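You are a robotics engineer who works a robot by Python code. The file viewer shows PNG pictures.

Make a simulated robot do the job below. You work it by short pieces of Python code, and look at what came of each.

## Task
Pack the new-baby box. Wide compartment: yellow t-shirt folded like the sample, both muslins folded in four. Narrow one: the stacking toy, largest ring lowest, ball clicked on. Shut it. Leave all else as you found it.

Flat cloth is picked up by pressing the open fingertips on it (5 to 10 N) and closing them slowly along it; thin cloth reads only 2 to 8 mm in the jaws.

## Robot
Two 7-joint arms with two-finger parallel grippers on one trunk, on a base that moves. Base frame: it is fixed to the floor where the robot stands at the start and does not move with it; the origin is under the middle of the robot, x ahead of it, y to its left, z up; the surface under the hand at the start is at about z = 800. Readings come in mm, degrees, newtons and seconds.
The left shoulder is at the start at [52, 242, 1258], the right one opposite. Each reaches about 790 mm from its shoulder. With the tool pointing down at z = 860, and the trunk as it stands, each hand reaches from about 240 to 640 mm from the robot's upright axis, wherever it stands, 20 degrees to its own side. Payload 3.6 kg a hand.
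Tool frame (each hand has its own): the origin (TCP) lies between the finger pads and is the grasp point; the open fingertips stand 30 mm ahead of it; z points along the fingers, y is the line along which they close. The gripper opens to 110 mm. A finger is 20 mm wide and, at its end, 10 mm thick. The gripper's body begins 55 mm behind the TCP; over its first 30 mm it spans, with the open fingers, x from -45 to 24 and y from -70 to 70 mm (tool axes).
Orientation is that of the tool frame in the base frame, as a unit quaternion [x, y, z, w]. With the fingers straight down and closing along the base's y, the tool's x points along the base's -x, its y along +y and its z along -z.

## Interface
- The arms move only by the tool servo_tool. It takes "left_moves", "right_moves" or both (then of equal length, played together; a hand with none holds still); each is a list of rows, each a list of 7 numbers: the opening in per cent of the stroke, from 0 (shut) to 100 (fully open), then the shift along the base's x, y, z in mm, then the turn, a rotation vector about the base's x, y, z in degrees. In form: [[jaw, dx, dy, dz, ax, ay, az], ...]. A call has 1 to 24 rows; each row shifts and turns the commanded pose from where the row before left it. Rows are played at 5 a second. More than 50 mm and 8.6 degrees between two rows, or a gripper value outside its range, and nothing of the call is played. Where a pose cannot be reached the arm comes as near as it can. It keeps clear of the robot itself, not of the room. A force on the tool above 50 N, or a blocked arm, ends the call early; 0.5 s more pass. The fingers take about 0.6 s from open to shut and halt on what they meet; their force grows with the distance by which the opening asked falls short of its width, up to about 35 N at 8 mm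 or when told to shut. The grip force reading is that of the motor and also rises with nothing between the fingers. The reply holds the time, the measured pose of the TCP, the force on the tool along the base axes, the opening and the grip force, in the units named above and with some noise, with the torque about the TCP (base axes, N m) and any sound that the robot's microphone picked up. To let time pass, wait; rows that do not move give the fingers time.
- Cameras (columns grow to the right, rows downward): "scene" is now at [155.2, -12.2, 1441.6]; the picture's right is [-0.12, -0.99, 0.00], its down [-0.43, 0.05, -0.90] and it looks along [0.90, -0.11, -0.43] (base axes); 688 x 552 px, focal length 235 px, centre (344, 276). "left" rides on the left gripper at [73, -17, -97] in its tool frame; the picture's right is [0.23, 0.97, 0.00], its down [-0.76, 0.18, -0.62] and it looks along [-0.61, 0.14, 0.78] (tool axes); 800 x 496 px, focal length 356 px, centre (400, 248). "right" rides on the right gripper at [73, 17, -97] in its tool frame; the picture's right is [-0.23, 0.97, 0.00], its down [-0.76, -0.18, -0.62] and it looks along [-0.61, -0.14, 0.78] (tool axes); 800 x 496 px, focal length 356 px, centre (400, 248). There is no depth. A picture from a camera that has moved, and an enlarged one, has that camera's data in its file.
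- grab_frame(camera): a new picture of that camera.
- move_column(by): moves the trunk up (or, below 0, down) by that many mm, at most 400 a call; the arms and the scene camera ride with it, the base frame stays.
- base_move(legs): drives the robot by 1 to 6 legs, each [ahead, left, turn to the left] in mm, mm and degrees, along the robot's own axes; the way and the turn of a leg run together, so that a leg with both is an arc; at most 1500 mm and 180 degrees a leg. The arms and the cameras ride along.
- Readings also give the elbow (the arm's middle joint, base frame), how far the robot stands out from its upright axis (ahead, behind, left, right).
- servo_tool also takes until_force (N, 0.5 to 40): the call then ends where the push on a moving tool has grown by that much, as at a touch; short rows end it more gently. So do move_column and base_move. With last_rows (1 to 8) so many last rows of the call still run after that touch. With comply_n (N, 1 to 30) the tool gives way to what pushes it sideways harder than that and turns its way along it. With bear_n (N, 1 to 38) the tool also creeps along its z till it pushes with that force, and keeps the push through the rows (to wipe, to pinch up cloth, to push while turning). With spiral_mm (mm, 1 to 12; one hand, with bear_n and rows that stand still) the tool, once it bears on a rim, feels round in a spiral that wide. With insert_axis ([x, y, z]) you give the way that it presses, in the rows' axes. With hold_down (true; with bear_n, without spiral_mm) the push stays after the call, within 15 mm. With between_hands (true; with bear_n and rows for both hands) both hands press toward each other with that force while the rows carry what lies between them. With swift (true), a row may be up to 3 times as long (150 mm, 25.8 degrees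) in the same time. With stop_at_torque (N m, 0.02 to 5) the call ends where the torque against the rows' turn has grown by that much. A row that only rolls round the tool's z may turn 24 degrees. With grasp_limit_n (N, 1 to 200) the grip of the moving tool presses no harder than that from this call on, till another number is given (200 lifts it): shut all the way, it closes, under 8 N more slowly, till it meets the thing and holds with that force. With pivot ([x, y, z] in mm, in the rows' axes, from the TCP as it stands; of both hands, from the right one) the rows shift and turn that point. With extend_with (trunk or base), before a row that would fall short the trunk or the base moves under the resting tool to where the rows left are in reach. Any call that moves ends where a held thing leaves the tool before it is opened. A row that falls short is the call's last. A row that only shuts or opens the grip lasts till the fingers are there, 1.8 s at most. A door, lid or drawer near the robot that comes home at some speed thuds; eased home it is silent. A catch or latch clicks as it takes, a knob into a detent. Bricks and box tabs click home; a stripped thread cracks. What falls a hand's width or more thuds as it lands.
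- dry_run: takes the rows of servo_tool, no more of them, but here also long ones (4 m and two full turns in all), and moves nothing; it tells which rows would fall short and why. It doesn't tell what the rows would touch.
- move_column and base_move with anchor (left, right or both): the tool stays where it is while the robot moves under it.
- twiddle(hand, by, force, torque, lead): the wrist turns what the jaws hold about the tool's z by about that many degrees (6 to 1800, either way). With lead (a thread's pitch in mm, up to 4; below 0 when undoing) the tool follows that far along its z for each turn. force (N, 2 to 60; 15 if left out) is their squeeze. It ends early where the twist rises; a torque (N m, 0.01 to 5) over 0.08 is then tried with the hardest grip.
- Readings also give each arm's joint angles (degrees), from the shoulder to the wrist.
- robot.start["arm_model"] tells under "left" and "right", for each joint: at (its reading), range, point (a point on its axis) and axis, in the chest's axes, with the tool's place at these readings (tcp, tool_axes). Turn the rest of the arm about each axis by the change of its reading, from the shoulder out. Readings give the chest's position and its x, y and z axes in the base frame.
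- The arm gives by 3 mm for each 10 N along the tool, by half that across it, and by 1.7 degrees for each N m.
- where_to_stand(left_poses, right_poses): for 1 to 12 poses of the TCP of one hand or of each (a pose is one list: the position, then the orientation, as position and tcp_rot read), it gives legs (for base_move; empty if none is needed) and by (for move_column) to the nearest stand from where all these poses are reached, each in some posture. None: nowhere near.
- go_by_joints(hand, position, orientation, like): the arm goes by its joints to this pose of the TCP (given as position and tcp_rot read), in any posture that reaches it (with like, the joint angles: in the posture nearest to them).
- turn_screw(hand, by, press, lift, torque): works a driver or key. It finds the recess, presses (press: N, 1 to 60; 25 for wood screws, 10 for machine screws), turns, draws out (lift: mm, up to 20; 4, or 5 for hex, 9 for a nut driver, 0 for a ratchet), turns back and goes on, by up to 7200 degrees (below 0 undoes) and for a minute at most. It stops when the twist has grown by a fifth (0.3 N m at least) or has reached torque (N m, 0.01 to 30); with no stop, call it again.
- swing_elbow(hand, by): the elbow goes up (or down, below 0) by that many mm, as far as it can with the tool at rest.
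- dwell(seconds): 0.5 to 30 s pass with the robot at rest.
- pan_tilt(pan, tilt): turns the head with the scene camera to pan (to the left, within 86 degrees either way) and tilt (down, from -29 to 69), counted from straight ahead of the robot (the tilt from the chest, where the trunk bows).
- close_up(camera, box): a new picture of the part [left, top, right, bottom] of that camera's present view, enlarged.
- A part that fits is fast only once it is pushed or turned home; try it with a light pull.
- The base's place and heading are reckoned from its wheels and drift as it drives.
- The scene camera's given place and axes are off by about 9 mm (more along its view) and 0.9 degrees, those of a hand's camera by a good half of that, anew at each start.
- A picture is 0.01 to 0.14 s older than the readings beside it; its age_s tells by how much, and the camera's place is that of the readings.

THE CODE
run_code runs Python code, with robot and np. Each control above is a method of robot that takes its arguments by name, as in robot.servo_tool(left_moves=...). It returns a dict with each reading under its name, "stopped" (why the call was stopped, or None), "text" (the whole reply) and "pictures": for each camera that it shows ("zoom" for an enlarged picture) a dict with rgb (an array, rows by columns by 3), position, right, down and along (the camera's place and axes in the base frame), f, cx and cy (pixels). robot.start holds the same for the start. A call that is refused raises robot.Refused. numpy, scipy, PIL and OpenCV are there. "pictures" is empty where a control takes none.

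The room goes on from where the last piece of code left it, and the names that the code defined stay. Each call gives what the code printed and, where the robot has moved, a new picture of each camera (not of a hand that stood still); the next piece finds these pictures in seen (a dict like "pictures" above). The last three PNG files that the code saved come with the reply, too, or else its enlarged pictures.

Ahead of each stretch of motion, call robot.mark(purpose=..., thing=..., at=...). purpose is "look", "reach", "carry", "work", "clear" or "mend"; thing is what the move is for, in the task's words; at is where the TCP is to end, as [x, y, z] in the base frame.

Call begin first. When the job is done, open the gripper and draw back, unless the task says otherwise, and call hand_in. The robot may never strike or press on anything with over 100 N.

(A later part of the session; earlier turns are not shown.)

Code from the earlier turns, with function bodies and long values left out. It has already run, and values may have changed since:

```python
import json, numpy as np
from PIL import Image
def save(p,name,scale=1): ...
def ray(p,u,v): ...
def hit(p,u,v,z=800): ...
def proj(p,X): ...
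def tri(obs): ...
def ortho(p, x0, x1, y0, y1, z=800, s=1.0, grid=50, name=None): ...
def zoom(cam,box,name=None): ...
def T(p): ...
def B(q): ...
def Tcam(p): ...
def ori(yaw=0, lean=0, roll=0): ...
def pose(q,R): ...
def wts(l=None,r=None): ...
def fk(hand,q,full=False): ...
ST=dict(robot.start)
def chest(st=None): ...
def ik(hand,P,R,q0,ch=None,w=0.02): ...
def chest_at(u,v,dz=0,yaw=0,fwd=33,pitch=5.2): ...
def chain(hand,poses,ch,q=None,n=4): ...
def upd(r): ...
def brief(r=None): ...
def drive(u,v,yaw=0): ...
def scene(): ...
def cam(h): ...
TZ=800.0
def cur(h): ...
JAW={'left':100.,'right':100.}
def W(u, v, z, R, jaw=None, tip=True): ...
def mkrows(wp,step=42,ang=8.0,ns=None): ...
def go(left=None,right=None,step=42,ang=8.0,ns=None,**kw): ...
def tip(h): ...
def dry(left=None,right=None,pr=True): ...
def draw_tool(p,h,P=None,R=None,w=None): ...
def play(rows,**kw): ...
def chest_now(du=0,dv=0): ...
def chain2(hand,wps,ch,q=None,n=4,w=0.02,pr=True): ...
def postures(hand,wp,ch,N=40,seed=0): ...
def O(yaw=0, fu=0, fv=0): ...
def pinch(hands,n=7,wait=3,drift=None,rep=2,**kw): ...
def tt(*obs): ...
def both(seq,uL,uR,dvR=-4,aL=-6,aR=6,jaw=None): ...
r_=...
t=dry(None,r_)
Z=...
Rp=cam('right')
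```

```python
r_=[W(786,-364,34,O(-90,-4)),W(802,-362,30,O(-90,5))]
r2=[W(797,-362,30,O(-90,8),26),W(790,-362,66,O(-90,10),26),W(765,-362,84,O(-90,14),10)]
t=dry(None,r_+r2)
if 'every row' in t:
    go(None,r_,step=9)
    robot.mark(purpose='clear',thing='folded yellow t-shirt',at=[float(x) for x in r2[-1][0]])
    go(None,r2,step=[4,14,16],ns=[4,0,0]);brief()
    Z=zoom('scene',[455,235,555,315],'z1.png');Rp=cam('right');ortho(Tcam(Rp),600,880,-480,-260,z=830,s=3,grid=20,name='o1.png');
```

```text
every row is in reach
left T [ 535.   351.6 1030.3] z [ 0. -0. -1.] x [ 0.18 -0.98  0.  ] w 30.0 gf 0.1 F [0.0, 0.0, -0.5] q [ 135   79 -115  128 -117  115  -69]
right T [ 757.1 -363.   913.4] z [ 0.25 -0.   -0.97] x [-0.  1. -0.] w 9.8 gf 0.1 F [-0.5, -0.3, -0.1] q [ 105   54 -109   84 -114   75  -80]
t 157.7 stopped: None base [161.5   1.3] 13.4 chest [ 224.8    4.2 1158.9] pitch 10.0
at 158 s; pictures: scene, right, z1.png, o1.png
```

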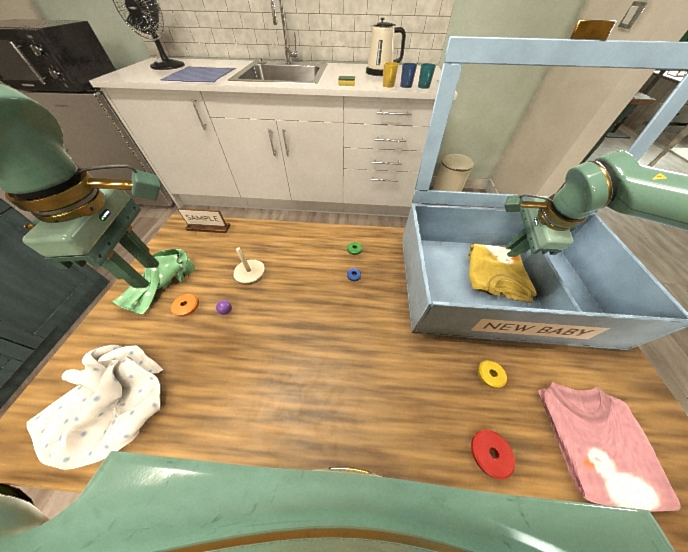

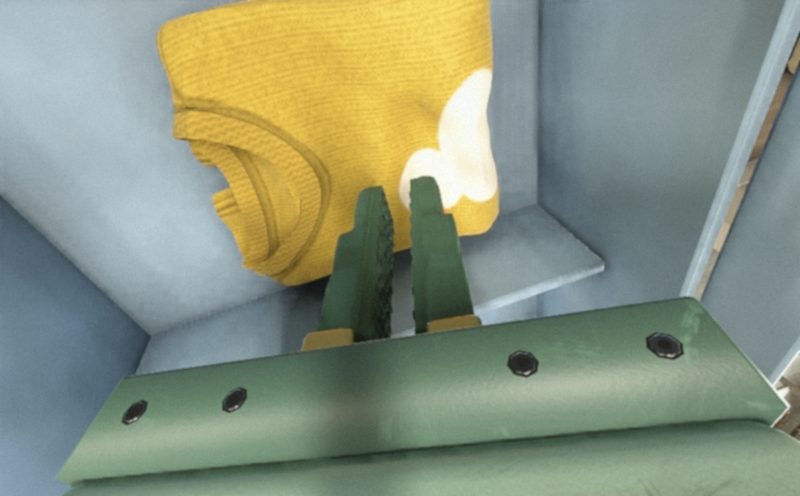

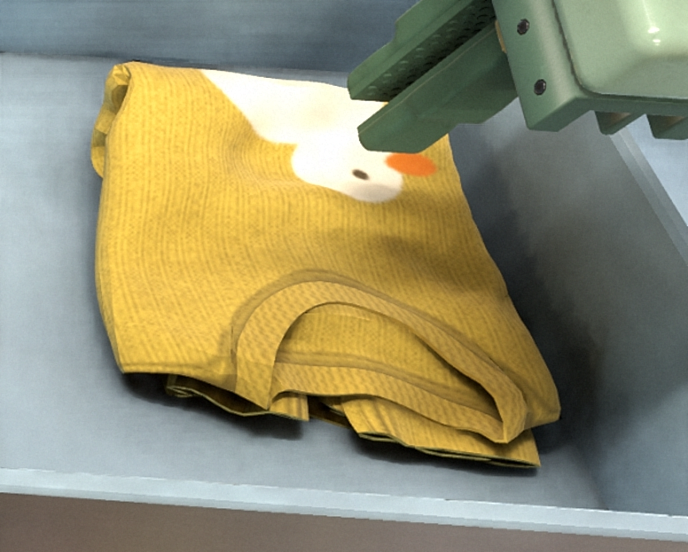

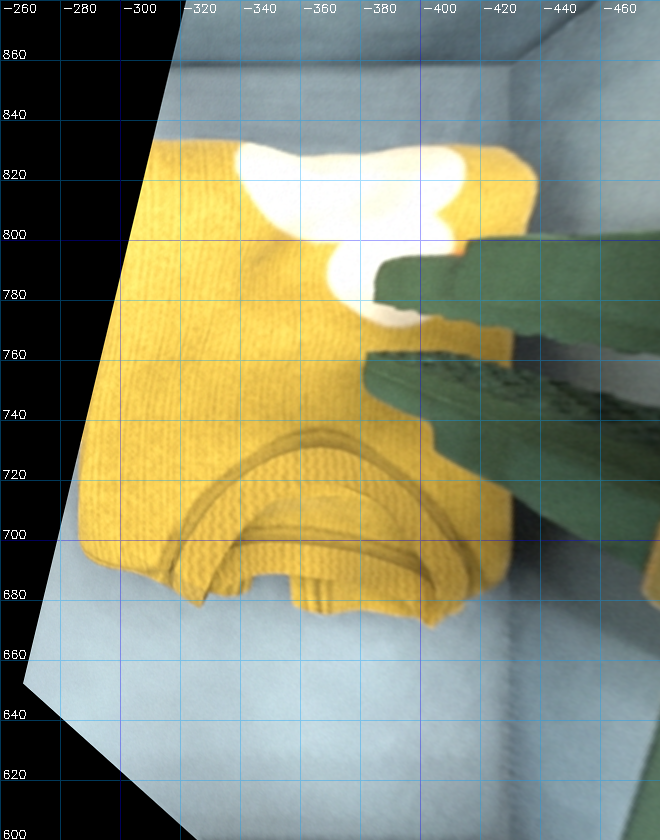

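```python
print('white left',tt((Rp,488,70),(Z,203,71)),'shoulder L',tt((Rp,160,28),(Z,120,372)),'collar L',tt((Rp,175,137),(Z,270,408)),'neckline',tt((Rp,330,185),(Z,315,270)))
print('div corner',tt((Rp,604,267),(Z,590,78)))
```

```text
white left (array([ 829.8, -335.4,   36.8]), [array([ 4. , -7.9]), array([9. , 4.7])]) shoulder L (array([ 694.6, -282.8,   13.1]), [array([ -0.1, -14.7]), array([16.1,  6.1])]) collar L (array([ 677.7, -324.5,   23.1]), [array([-0.5, -8.9]), array([13.4,  2.4])]) neckline (array([ 738.9, -362.8,   28.7]), [array([ -0.9, -19. ]), array([32.4,  1. ])])
div corner (array([1043.2, -683.6, -125.3]), [array([-10.1,  -8. ]), array([ 25.8, -26. ])])
at 158 s; pictures: none, as the robot has not moved
```

```python
def enh(p,name,lo=90,hi=255,g=2.2):
    a=np.clip((p['rgb'].astype(float)-lo)/(hi-lo),0,1)**g*255
    Image.fromarray(a.astype(np.uint8)).save(name)
W1=zoom('scene',[15,335,180,478]);enh(W1,'z1.png',60,255,2.0)
W2=zoom('left',[370,150,600,310]);enh(W2,'z2.png',60,255,2.0)
G1=zoom('left',[115,105,335,280],'z3.png')
```

```text
at 158 s; pictures: z1.png, z2.png, z3.png
```

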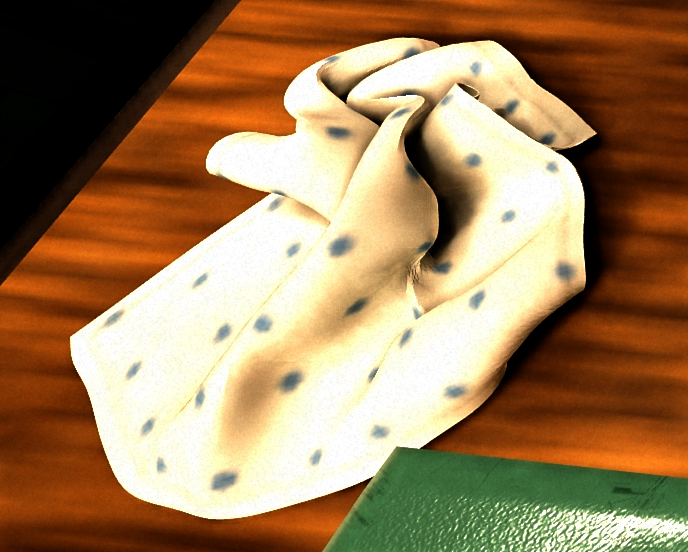

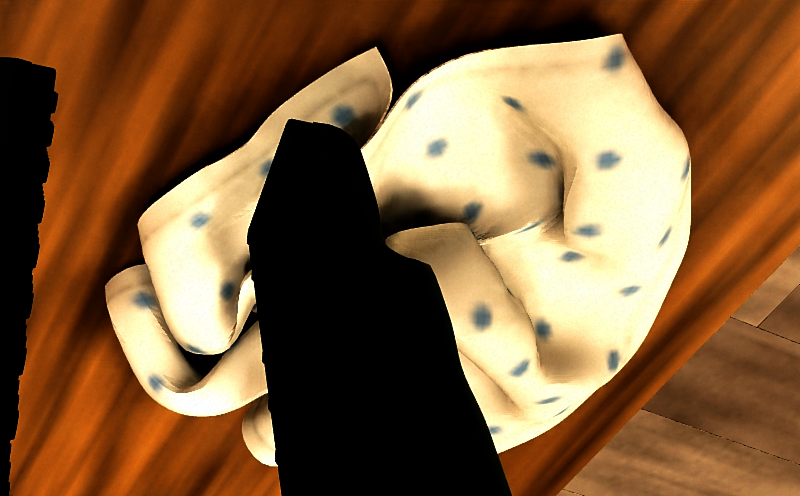

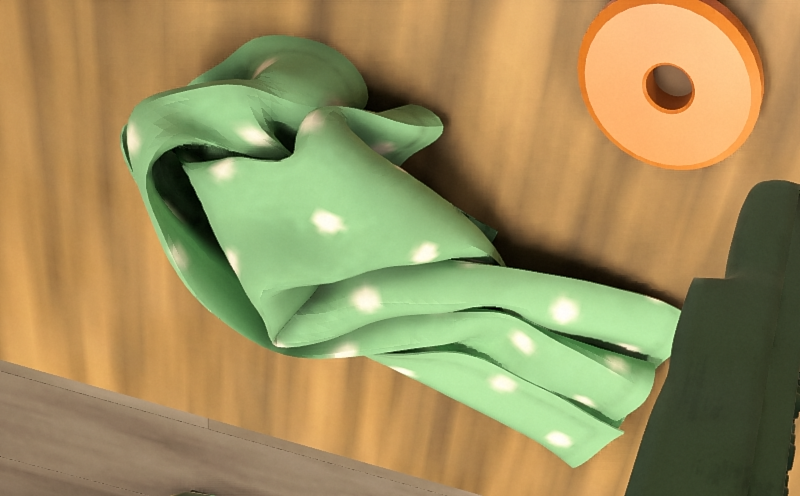

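```python
r_=[W(735,-350,170,O(-90,10),26),W(660,-230,230,O(-80,4),26),W(590,-60,220,O(-70),26)]
t=dry(None,r_)
if 'every row' in t:
    robot.mark(purpose='clear',thing='folded yellow t-shirt',at=[float(x) for x in r_[-1][0]])
    go(None,r_,step=[30,40,40])
    robot.mark(purpose='reach',thing='white muslin',at=[float(x) for x in W(400,548,200,O(100))[0]])
    r=drive(25,200);brief()
    r=upd(robot.pan_tilt(pan=12,tilt=56))
    S=scene();ortho(Tcam(S),230,850,-150,700,z=803,s=1.4,name='o1.png');
```

```text
every row is in reach
left T [ 400.2  553.  1030.2] z [ 0. -0. -1.] x [ 0.17 -0.99  0.  ] w 30.0 gf 0.1 F [-0.6, 0.4, -0.6] q [ 135   79 -115  128 -117  114  -69]
right T [ 452.3  141.  1049.6] z [-0.   -0.01 -1.  ] x [-0.34  0.94 -0.  ] w 26.1 gf 0.0 F [-0.5, -0.1, 0.1] q [ 120   24  -98  109 -104  102  -60]
t 163.1 stopped: None base [ 22.5 203.9] 13.2 chest [  86.9  208.2 1160.6] pitch 9.9
at 164 s; pictures: scene, right, left, o1.png
```

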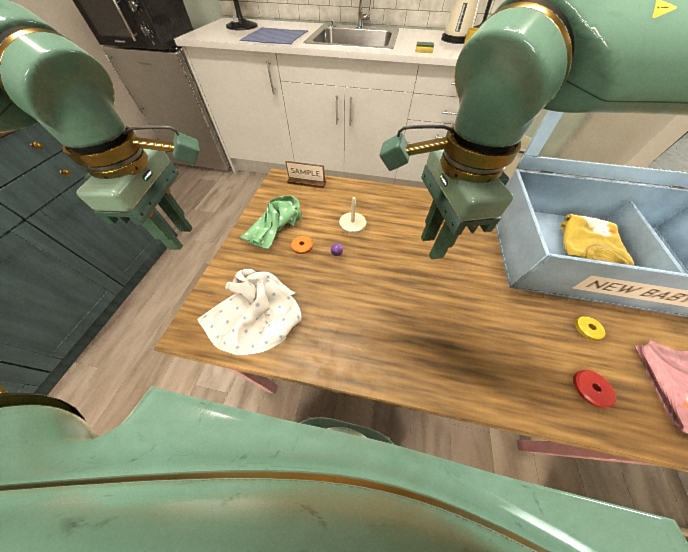

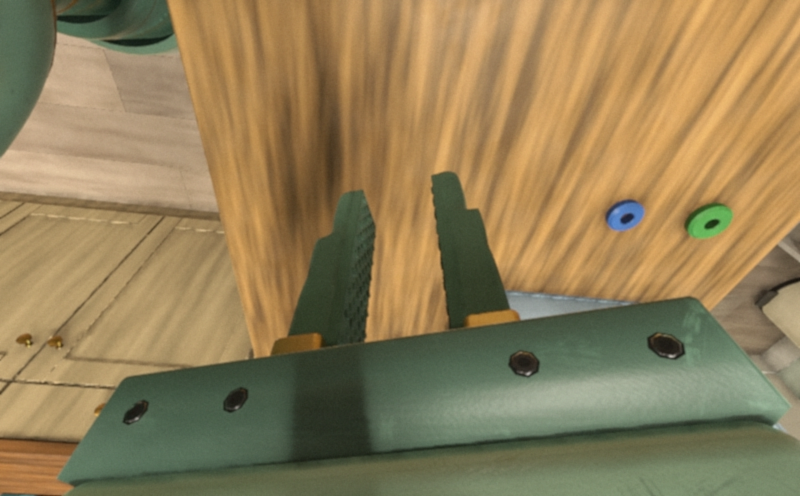

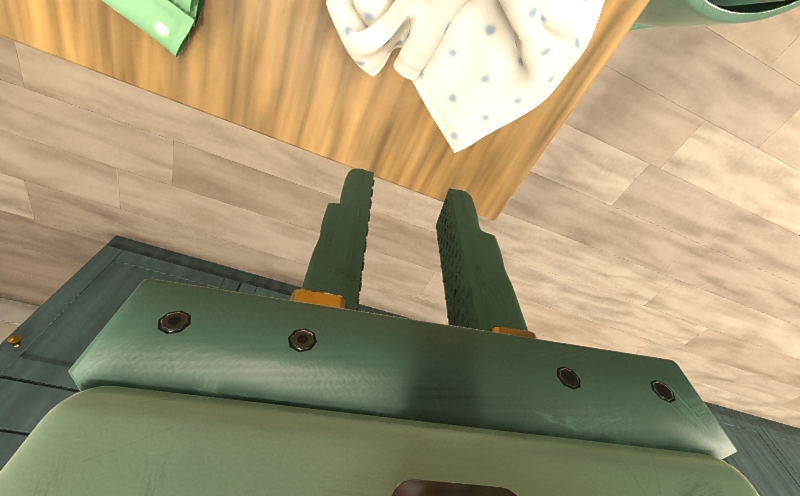

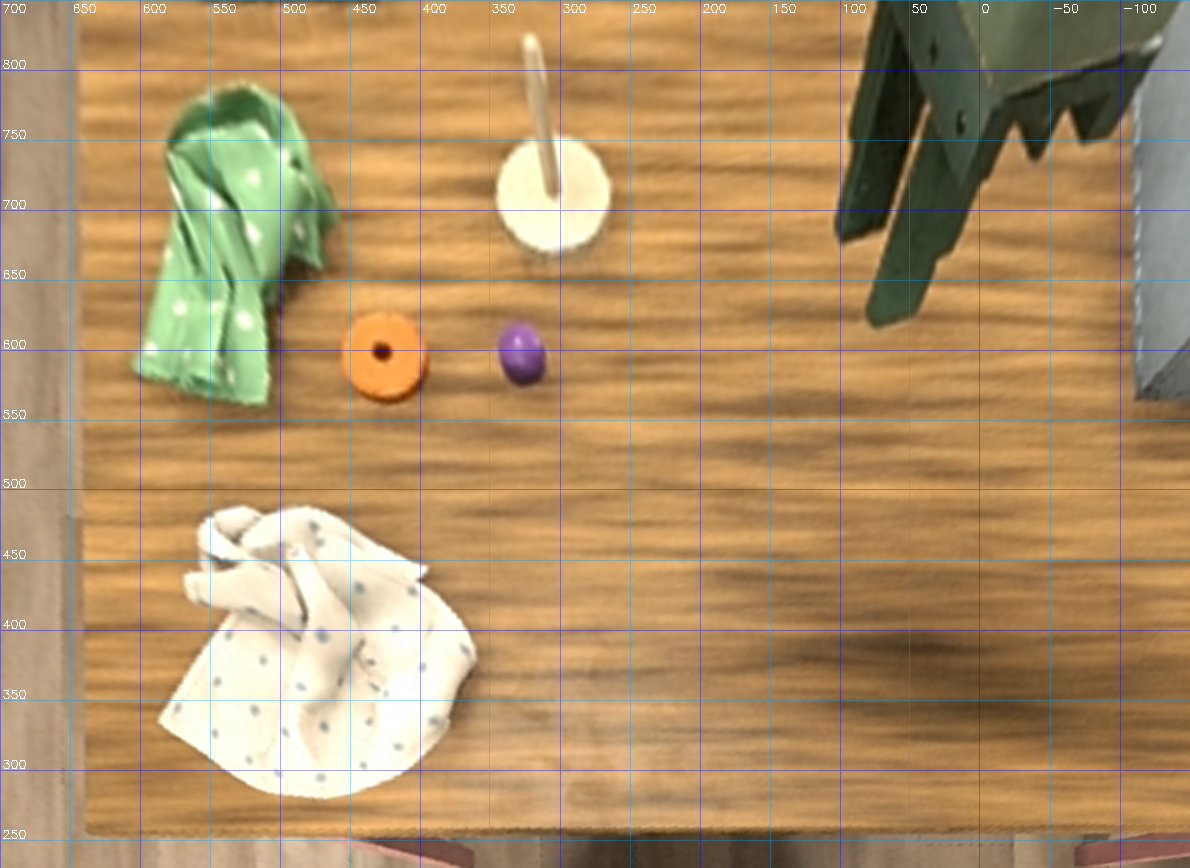

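```python
W3=zoom('scene',[190,260,310,362]);enh(W3,'z1.png',60,255,2.0)
o=ortho(Tcam(W3),260,510,340,610,z=803,s=3.5,grid=20);enh({'rgb':o},'o1.png',40,255,1.8)
print('C3',tt((W1,585,288),(W2,622,35)),'C2',tt((W1,597,133),(W2,377,47)))
print('C1',T(hit(cam('left'),454,152,802)))
```

```text
C3 (array([373.9, 355.2,   9.6]), [array([-11. ,   3.5]), array([ -1.1, -13.5])]) C2 (array([441.4, 387.8,  11.6]), [array([-10. ,   2.5]), array([ -1.7, -13.6])])
C1 [329.6 591.5 802. ]
at 164 s; pictures: z1.png, o1.png
```

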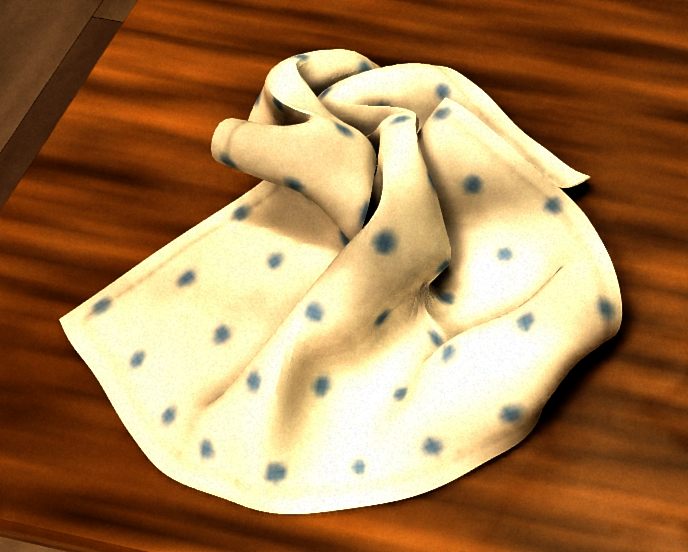

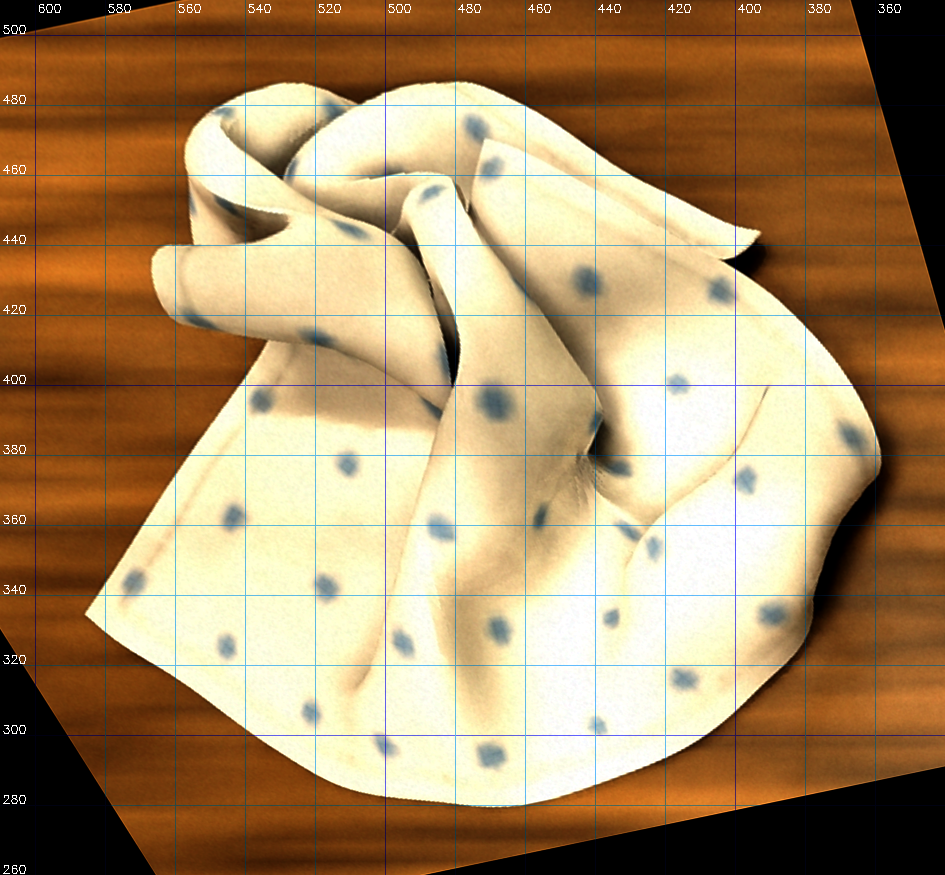

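```python
l=[W(365,565,110,O(75),26),W(343,569,40,O(57),26)]
r_=[W(410,290,140,O(-45),26),W(376,381,50,O(-23),26)]
l2=[W(343,569,2,O(57)),W(380,560,150,O(70)),W(430,520,330,O(90)),W(520,235,350,O(90))]
r2=[W(375,382,0,O(-23)),W(395,345,150,O(-55)),W(430,265,330,O(-90)),W(520,-30,350,O(-90))]
t=dry(l+l2,r_+r2)
if 'every row' in t:
    robot.mark(purpose='reach',thing='white muslin, two corners',at=[float(x) for x in l[-1][0]])
    go(l,r_,step=[40,30]);brief()
    Lp,Rp=cam('left'),cam('right')
    a=ortho(Tcam(Lp),290,420,510,630,z=802,s=4,grid=20);b=ortho(Tcam(Rp),300,430,320,440,z=806,s=4,grid=20)
    enh({'rgb':np.hstack([a,b])},'o1.png',20,255,1.6)
```

```text
every row is in reach
left T [342.5 571.1 870.3] z [ 0. -0. -1.] x [-0.54 -0.84  0.  ] w 27.3 gf 0.0 F [-0.1, 0.1, -0.7] q [ 114   90 -127  136 -133   88 -100]
right T [376.3 381.5 879.9] z [-0.  0. -1.] x [-0.92  0.39  0.  ] w 26.1 gf 0.1 F [-0.2, -0.2, -0.2] q [ 101  -22 -108   78 -109   86  -84]
t 167.2 stopped: None base [ 22.9 203.4] 13.2 chest [  88.6  206.3 1160.6] pitch 9.9
at 167 s; pictures: scene, right, left, o1.png
```

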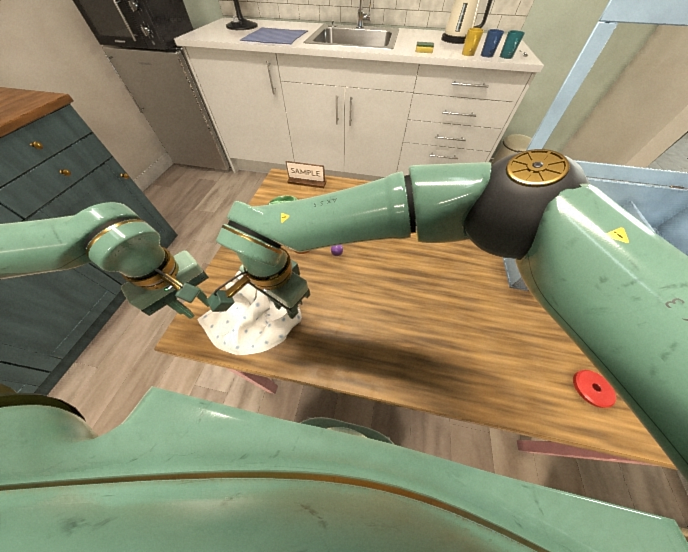

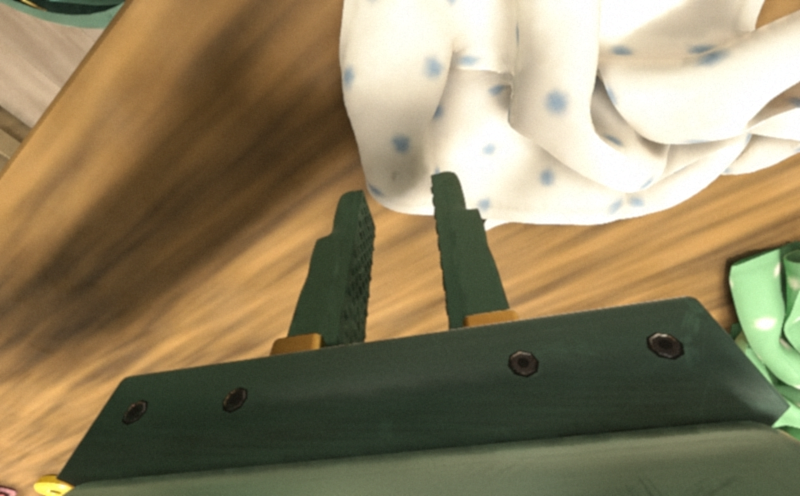

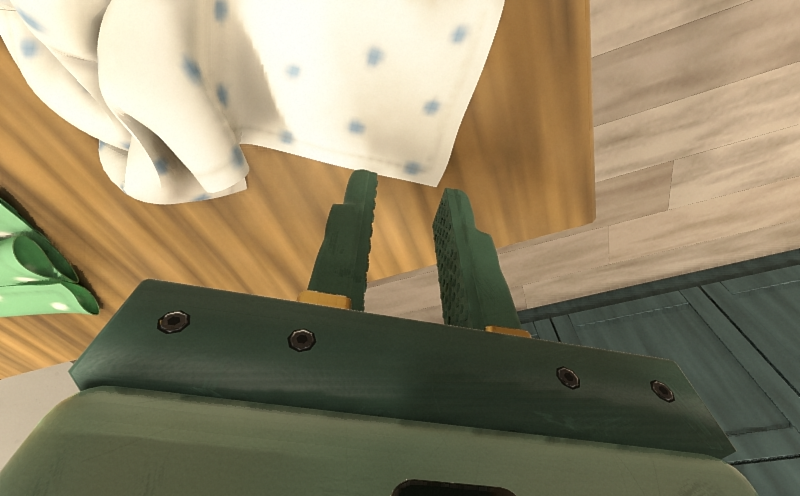

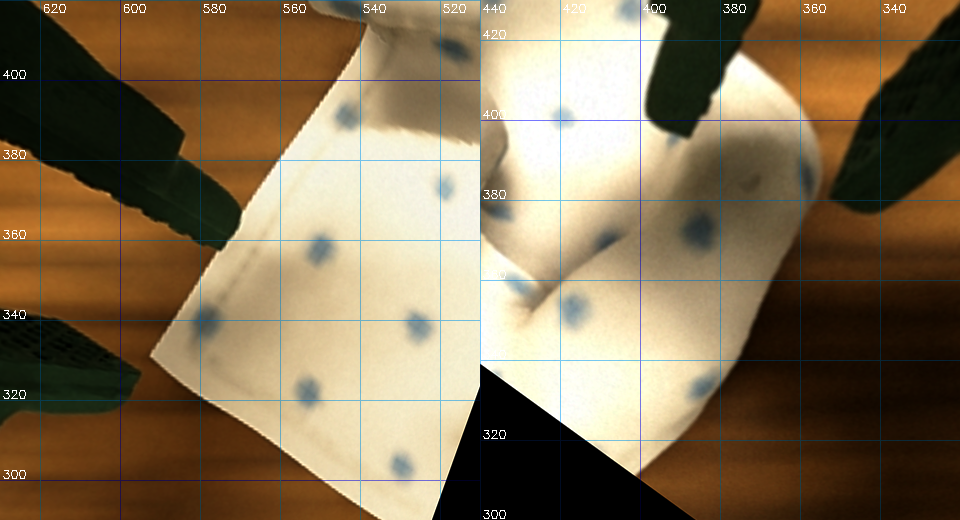

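```python
l=[W(343.5,568,16,O(57),26),W(343.5,568,5,O(57),26)];r_=[W(376,378,16,O(-23),26),W(376,378,3,O(-23),26)]
robot.mark(purpose='work',thing='pinch two corners of the white muslin',at=[float(x) for x in W(352,562,2,O(57))[0]])
go(l,r_,step=[16,8])
r=pinch(['left','right'],7,wait=4,drift={'left':[8,-5,0],'right':[3,8,0]});brief();print(tip('left'),tip('right'))
```

```text
left T [350.2 561.6 832.2] z [-0.    0.01 -1.  ] x [-0.55 -0.84 -0.01] w 0.0 gf 19.3 F [-2.0, 0.3, 6.3] q [ 108   83 -129  132 -134   79  -92]
right T [378.  386.2 829.7] z [ 0.01 -0.   -1.  ] x [-0.92  0.39 -0.01] w 1.6 gf 34.7 F [0.4, -1.8, 6.1] q [  95  -24 -113   72 -111   82  -84]
t 172.8 stopped: None base [ 22.9 203.4] 13.2 chest [  87.7  205.6 1160.5] pitch 9.9
[350.2 561.9   2.2] [ 3.782e+02  3.862e+02 -3.000e-01]
at 173 s; pictures: scene, right, left
```

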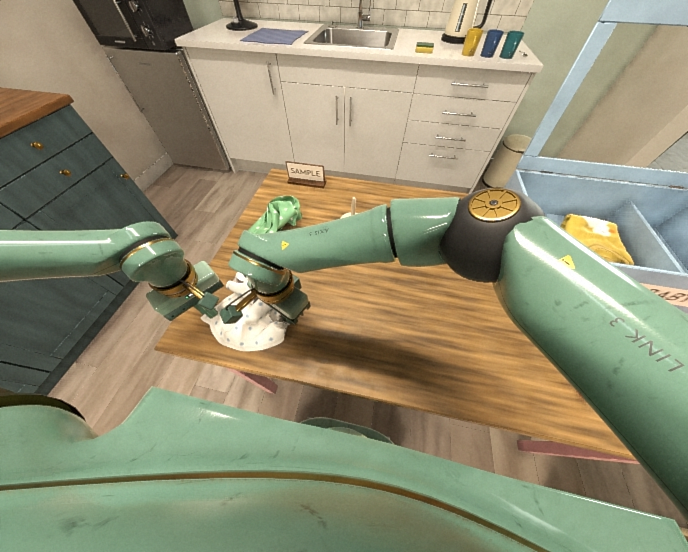

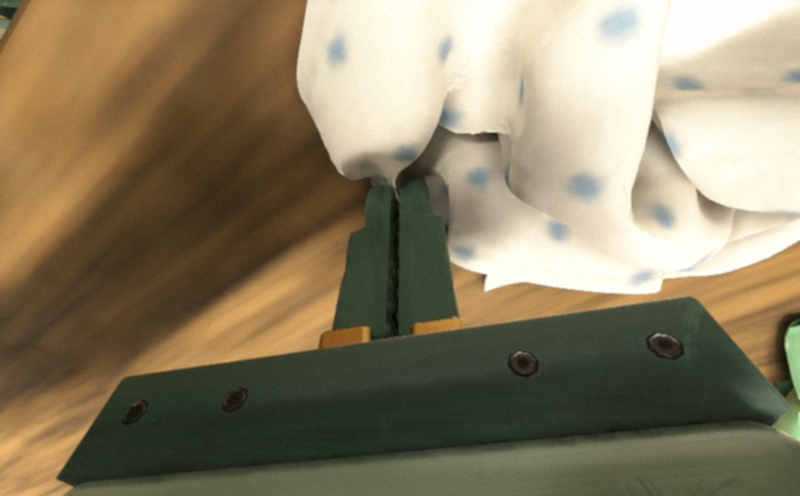

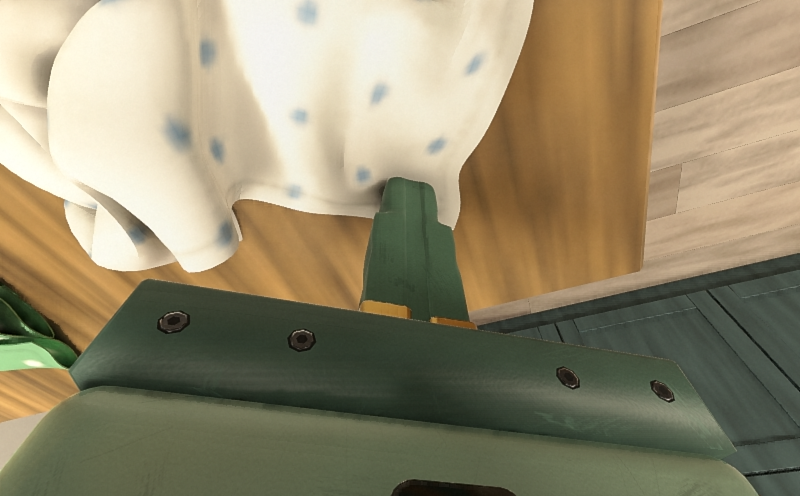

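```python
print(ST['left_ft_torque'],ST['right_ft_torque'])
l=[W(351,561,16,O(57),0),W(354,559,26,O(57),26)]
robot.mark(purpose='mend',thing='left corner of the white muslin',at=[float(x) for x in l[-1][0]])
go(l,step=10,ns=[0,2]);brief();print(ST['left_ft_torque'])
Lp=cam('left');a=ortho(Tcam(Lp),290,420,500,620,z=802,s=5,grid=20);enh({'rgb':a},'o1.png',20,255,1.6)
```

```text
[-0.06, 0.03, 0.0] [0.0, 0.03, 0.02]
left T [355.  559.8 853.2] z [ 0. -0. -1.] x [-0.55 -0.84  0.  ] w 26.1 gf 0.0 F [-0.4, 0.1, -0.7] q [ 110   84 -127  133 -132   83  -95]
right T [377.9 386.5 829.5] z [ 0.01 -0.   -1.  ] x [-0.92  0.39 -0.01] w 1.6 gf 35.1 F [-0.7, -1.0, 6.2] q [  92  -24 -110   72 -117   85  -85]
t 174.0 stopped: None base [ 22.9 203.4] 13.2 chest [  87.9  205.8 1161.2] pitch 9.9
[-0.01, -0.06, 0.0]
at 174 s; pictures: scene, left, o1.png
```

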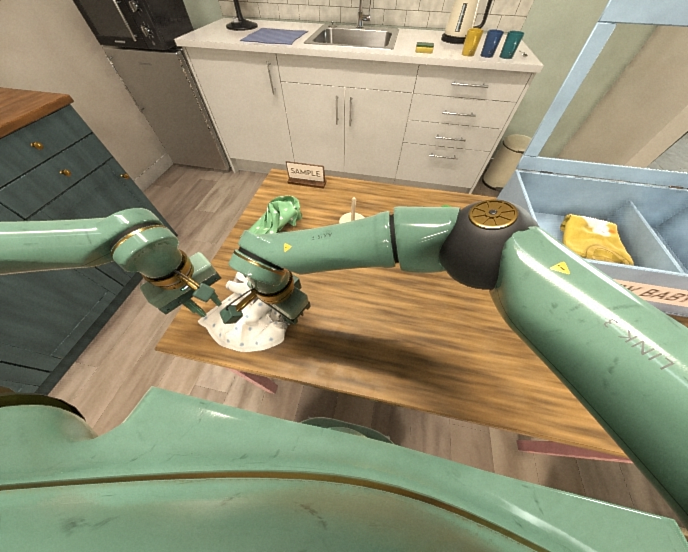

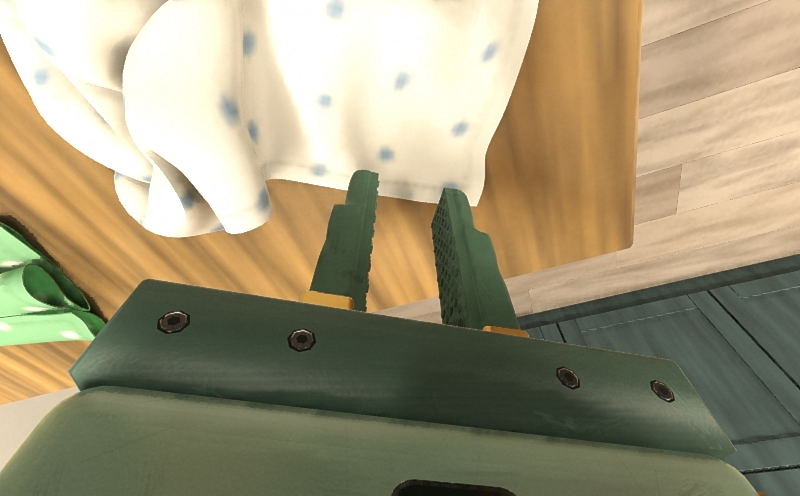

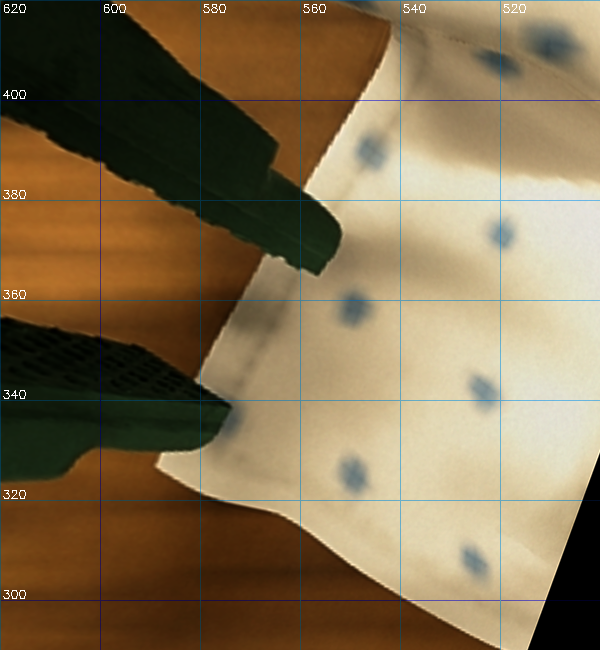

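```python
def press(hands,n=8,rows=5):
    T0={h:np.array(ST[h+'_ft_torque']) for h in hands};F0={h:np.array(ST[h+'_wrist_force']) for h in hands}
    r=play({h:[[JAW[h],0,0,0,0,0,0]]*rows for h in hands},bear_n=n)
    out={}
    for h in hands:
        P,R=cur(h);F=R.inv().apply(np.array(ST[h+'_wrist_force'])-F0[h]);M=R.inv().apply(np.array(ST[h+'_ft_torque'])-T0[h])
        # M about TCP = r x F with r=(x,y,0.03)
        y=(M[0]+0.03*F[1])/F[2]*1000;x=(0.03*F[0]-M[1])/F[2]*1000
        print(h,'F tool',F.round(1),'centre of pressure x,y (mm)',round(x,1),round(y,1),'tip',tip(h));out[h]=(x,y)
    return out
l=[W(345,560,14,O(57),34),W(343.5,560,5,O(57),34)]
go(l,step=[12,9])
press(['left'],9);
```

```text
left F tool [ 1.2  0.2 -9.4] centre of pressure x,y (mm) -6.5 10.5 tip [343.9 559.3   2.2]
at 177 s; pictures: scene, left
```

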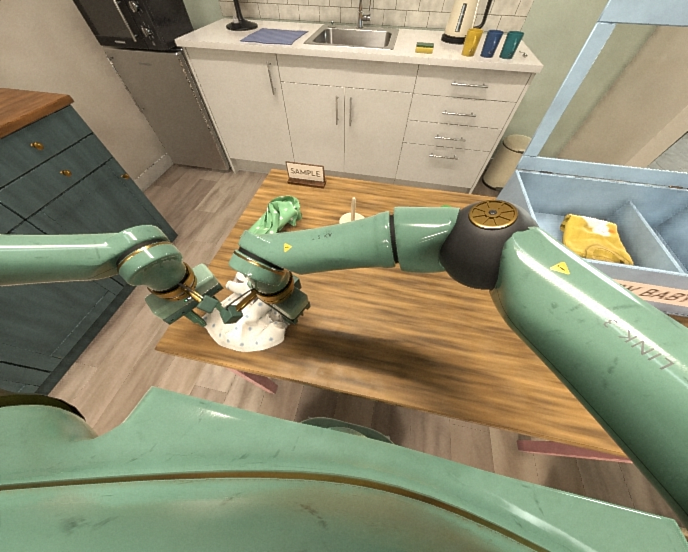

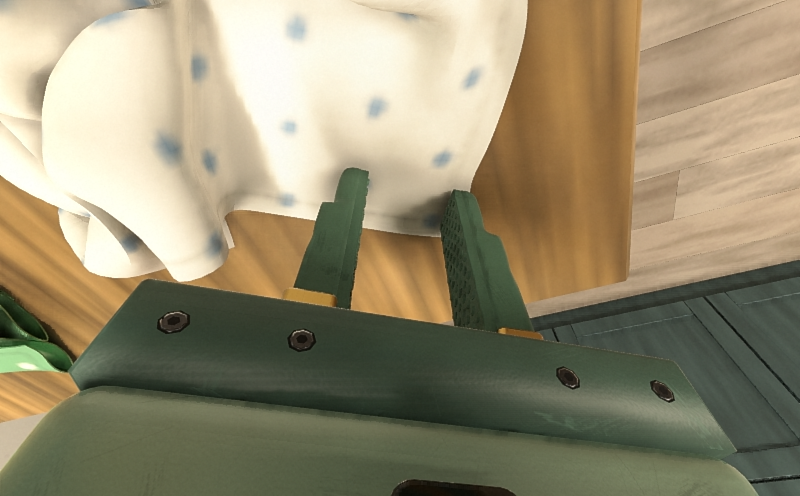

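```python
r=pinch(['left'],9,wait=1,drift={'left':[4,-2.5,0]});brief();print(tip('left'))
```

```text
left T [347.5 556.9 832. ] z [-0.  0. -1.] x [-0.54 -0.84 -0.  ] w 2.0 gf 28.2 F [-1.9, 1.0, 8.9] q [ 106   82 -128  132 -134   79  -90]
right T [377.8 386.4 829.5] z [ 0.01 -0.   -1.  ] x [-0.92  0.39 -0.01] w 1.6 gf 35.1 F [0.0, -0.6, 5.5] q [  92  -24 -110   72 -117   85  -85]
t 181.7 stopped: None base [ 22.9 203.4] 13.2 chest [  87.4  205.5 1161.2] pitch 9.8
[347.4 557.    2. ]
at 182 s; pictures: scene, left
```

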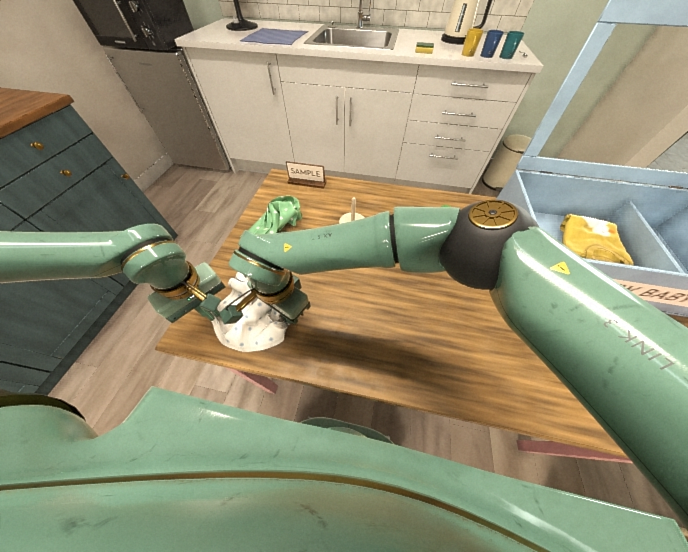

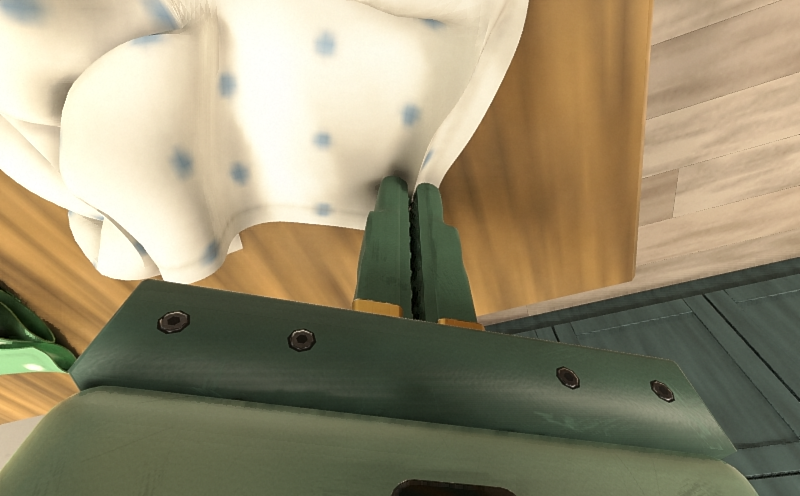

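```python
l2=[W(356,555,50,O(60)),W(385,545,170,O(74)),W(430,500,310,O(88)),W(490,380,350,O(90)),W(520,225,350,O(90))]
r2=[W(380,378,50,O(-30)),W(395,335,170,O(-58)),W(430,265,310,O(-85)),W(490,135,350,O(-90)),W(520,-25,350,O(-90))]
t=dry(l2,r2)
if 'every row' in t:
    robot.mark(purpose='carry',thing='white muslin',at=[float(x) for x in l2[-1][0]])
    go(l2,r2,step=[18,32,36,36,34]);brief()
    zoom('scene',[230,100,600,400],'z1.png')
```

```text
every row is in reach
left T [ 520.4  223.  1177.1] z [-0.   -0.01 -1.  ] x [ 0.   -1.    0.01] w 2.0 gf 28.4 F [0.8, -3.0, -0.4] q [ 128   10  -92   75 -107  124  -66]
right T [ 521.5  -24.9 1177.3] z [-0.  0. -1.] x [-0.  1.  0.] w 1.6 gf 35.3 F [-0.4, 3.3, -0.2] q [ 136   41 -103   90 -108  126  -86]
t 186.8 stopped: None base [ 22.9 203.4] 13.2 chest [  88.9  205.8 1160.4] pitch 9.9
at 187 s; pictures: scene, right, left, z1.png
```

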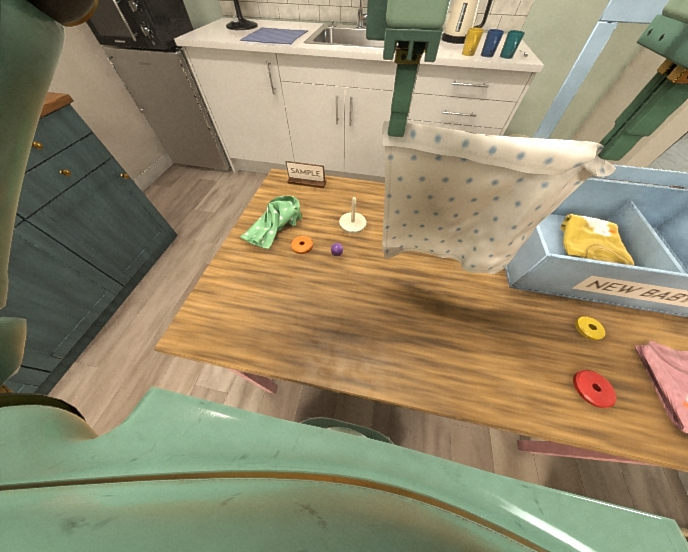

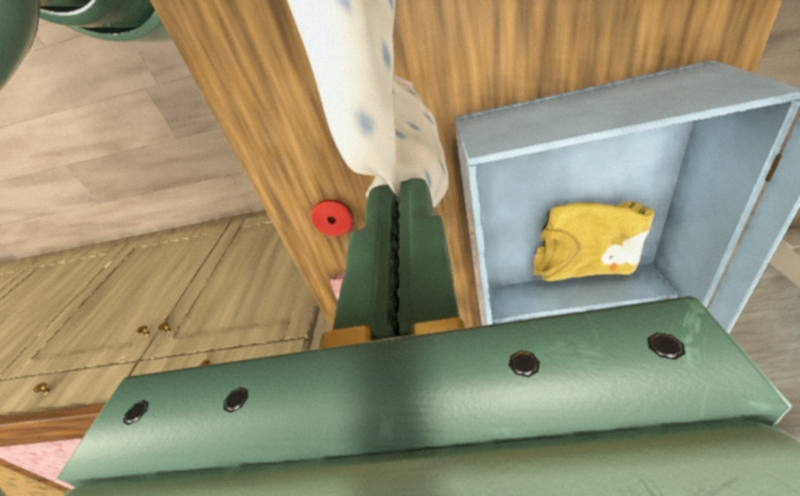

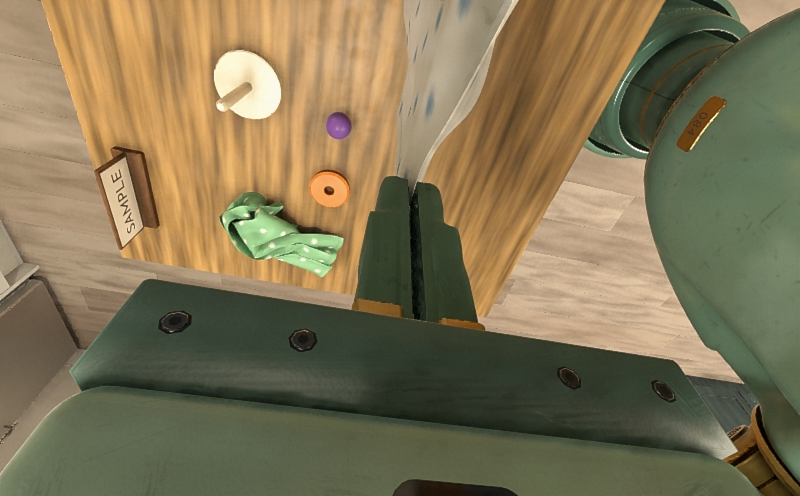

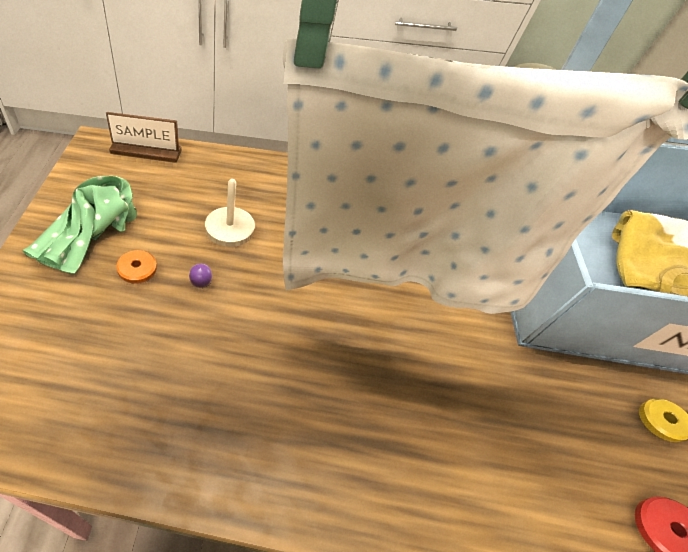

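```python
def vert(p,u,v0,v1,z0,z1,s=2,grid=50,name=None):
    # view of plane u=const (table frame), left=+v, up=+z
    q=Tcam(p);M=np.array([[0,0,1.],[0,1,0],[-1,0,0]]) # x'=z, y'=v, z'=-u
    qq=dict(q)
    for k in('right','down','along'): qq[k]=M@q[k]
    qq['position']=M@(q['position']-np.array([0,0,TZ]))
    return ortho(qq,z0,z1,v0,v1,z=-u,s=s,grid=grid,name=name)
Z=zoom('scene',[370,100,640,300],'z1.png')
vert(Z,520,-120,290,20,400,s=2.4,name='o1.png');
```

```text
at 190 s; pictures: z1.png, o1.png
```

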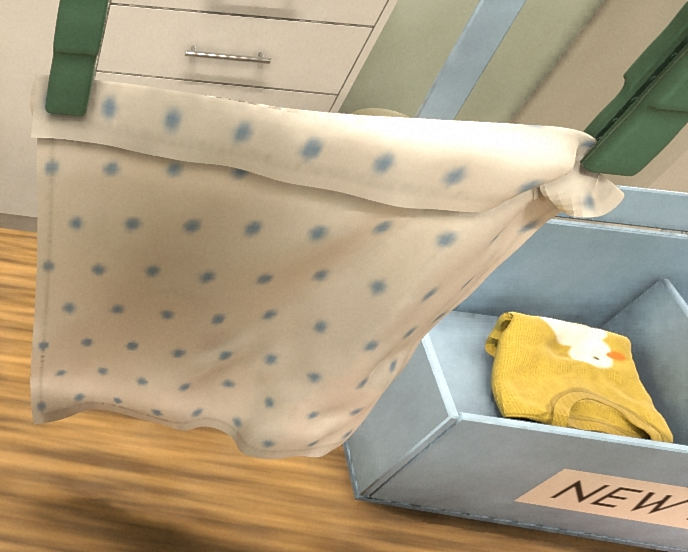

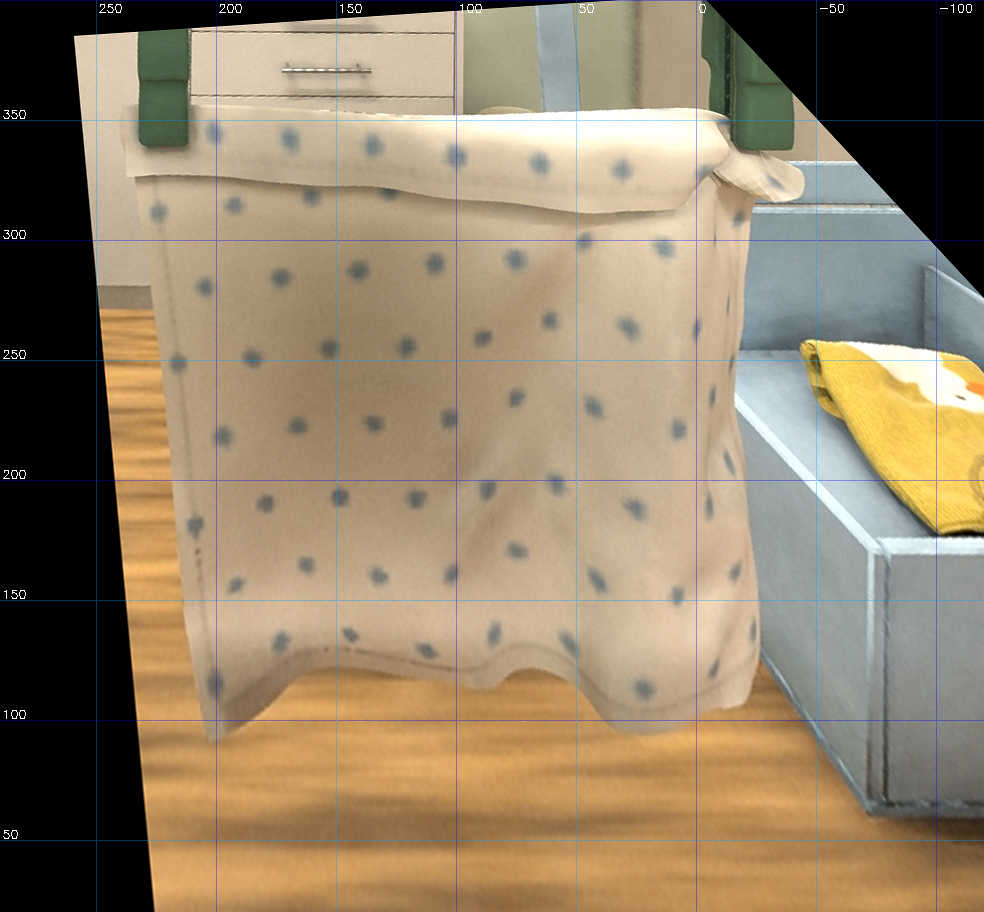

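```python
def pair(seq,vL,vR,dz=-2,du=3,jaw=None,fvL=0,fvR=0):
    return [W(u,vL,z,O(90,f,fvL),jaw) for u,z,f in seq],[W(u+du,vR,z+dz,O(-90,f,fvR),jaw) for u,z,f in seq]
l2,r2=pair([(570,325,3),(615,285,8),(598,245,10),(540,185,12),(475,122,14),(415,72,15),(395,62,15)],228,-18)
t=dry(l2,r2)
if 'every row' in t:
    robot.mark(purpose='work',thing='lay the white muslin out',at=[float(x) for x in l2[-1][0]])
    go(l2,r2,step=[28,22,22,26,26,26,20]);brief()
    Z=zoom('scene',[330,200,600,400],'z1.png');ortho(Tcam(Z),350,700,-130,300,z=802,s=2.2,name='o1.png');
```

```text
every row is in reach
left T [387.2 228.7 891.2] z [ 0.26  0.   -0.97] x [-0.01 -1.   -0.  ] w 2.0 gf 28.0 F [0.4, -3.1, -0.5] q [  98   15 -105  126 -146  102   -7]
right T [390.3 -17.8 889.7] z [ 0.26  0.   -0.97] x [0. 1. 0.] w 1.6 gf 34.7 F [-1.1, 3.2, -0.4] q [  97   60 -108  142 -150   92  -30]
t 194.8 stopped: None base [ 22.9 203.4] 13.2 chest [  88.9  205.8 1159.9] pitch 10.0
at 195 s; pictures: scene, right, left, z1.png, o1.png
```

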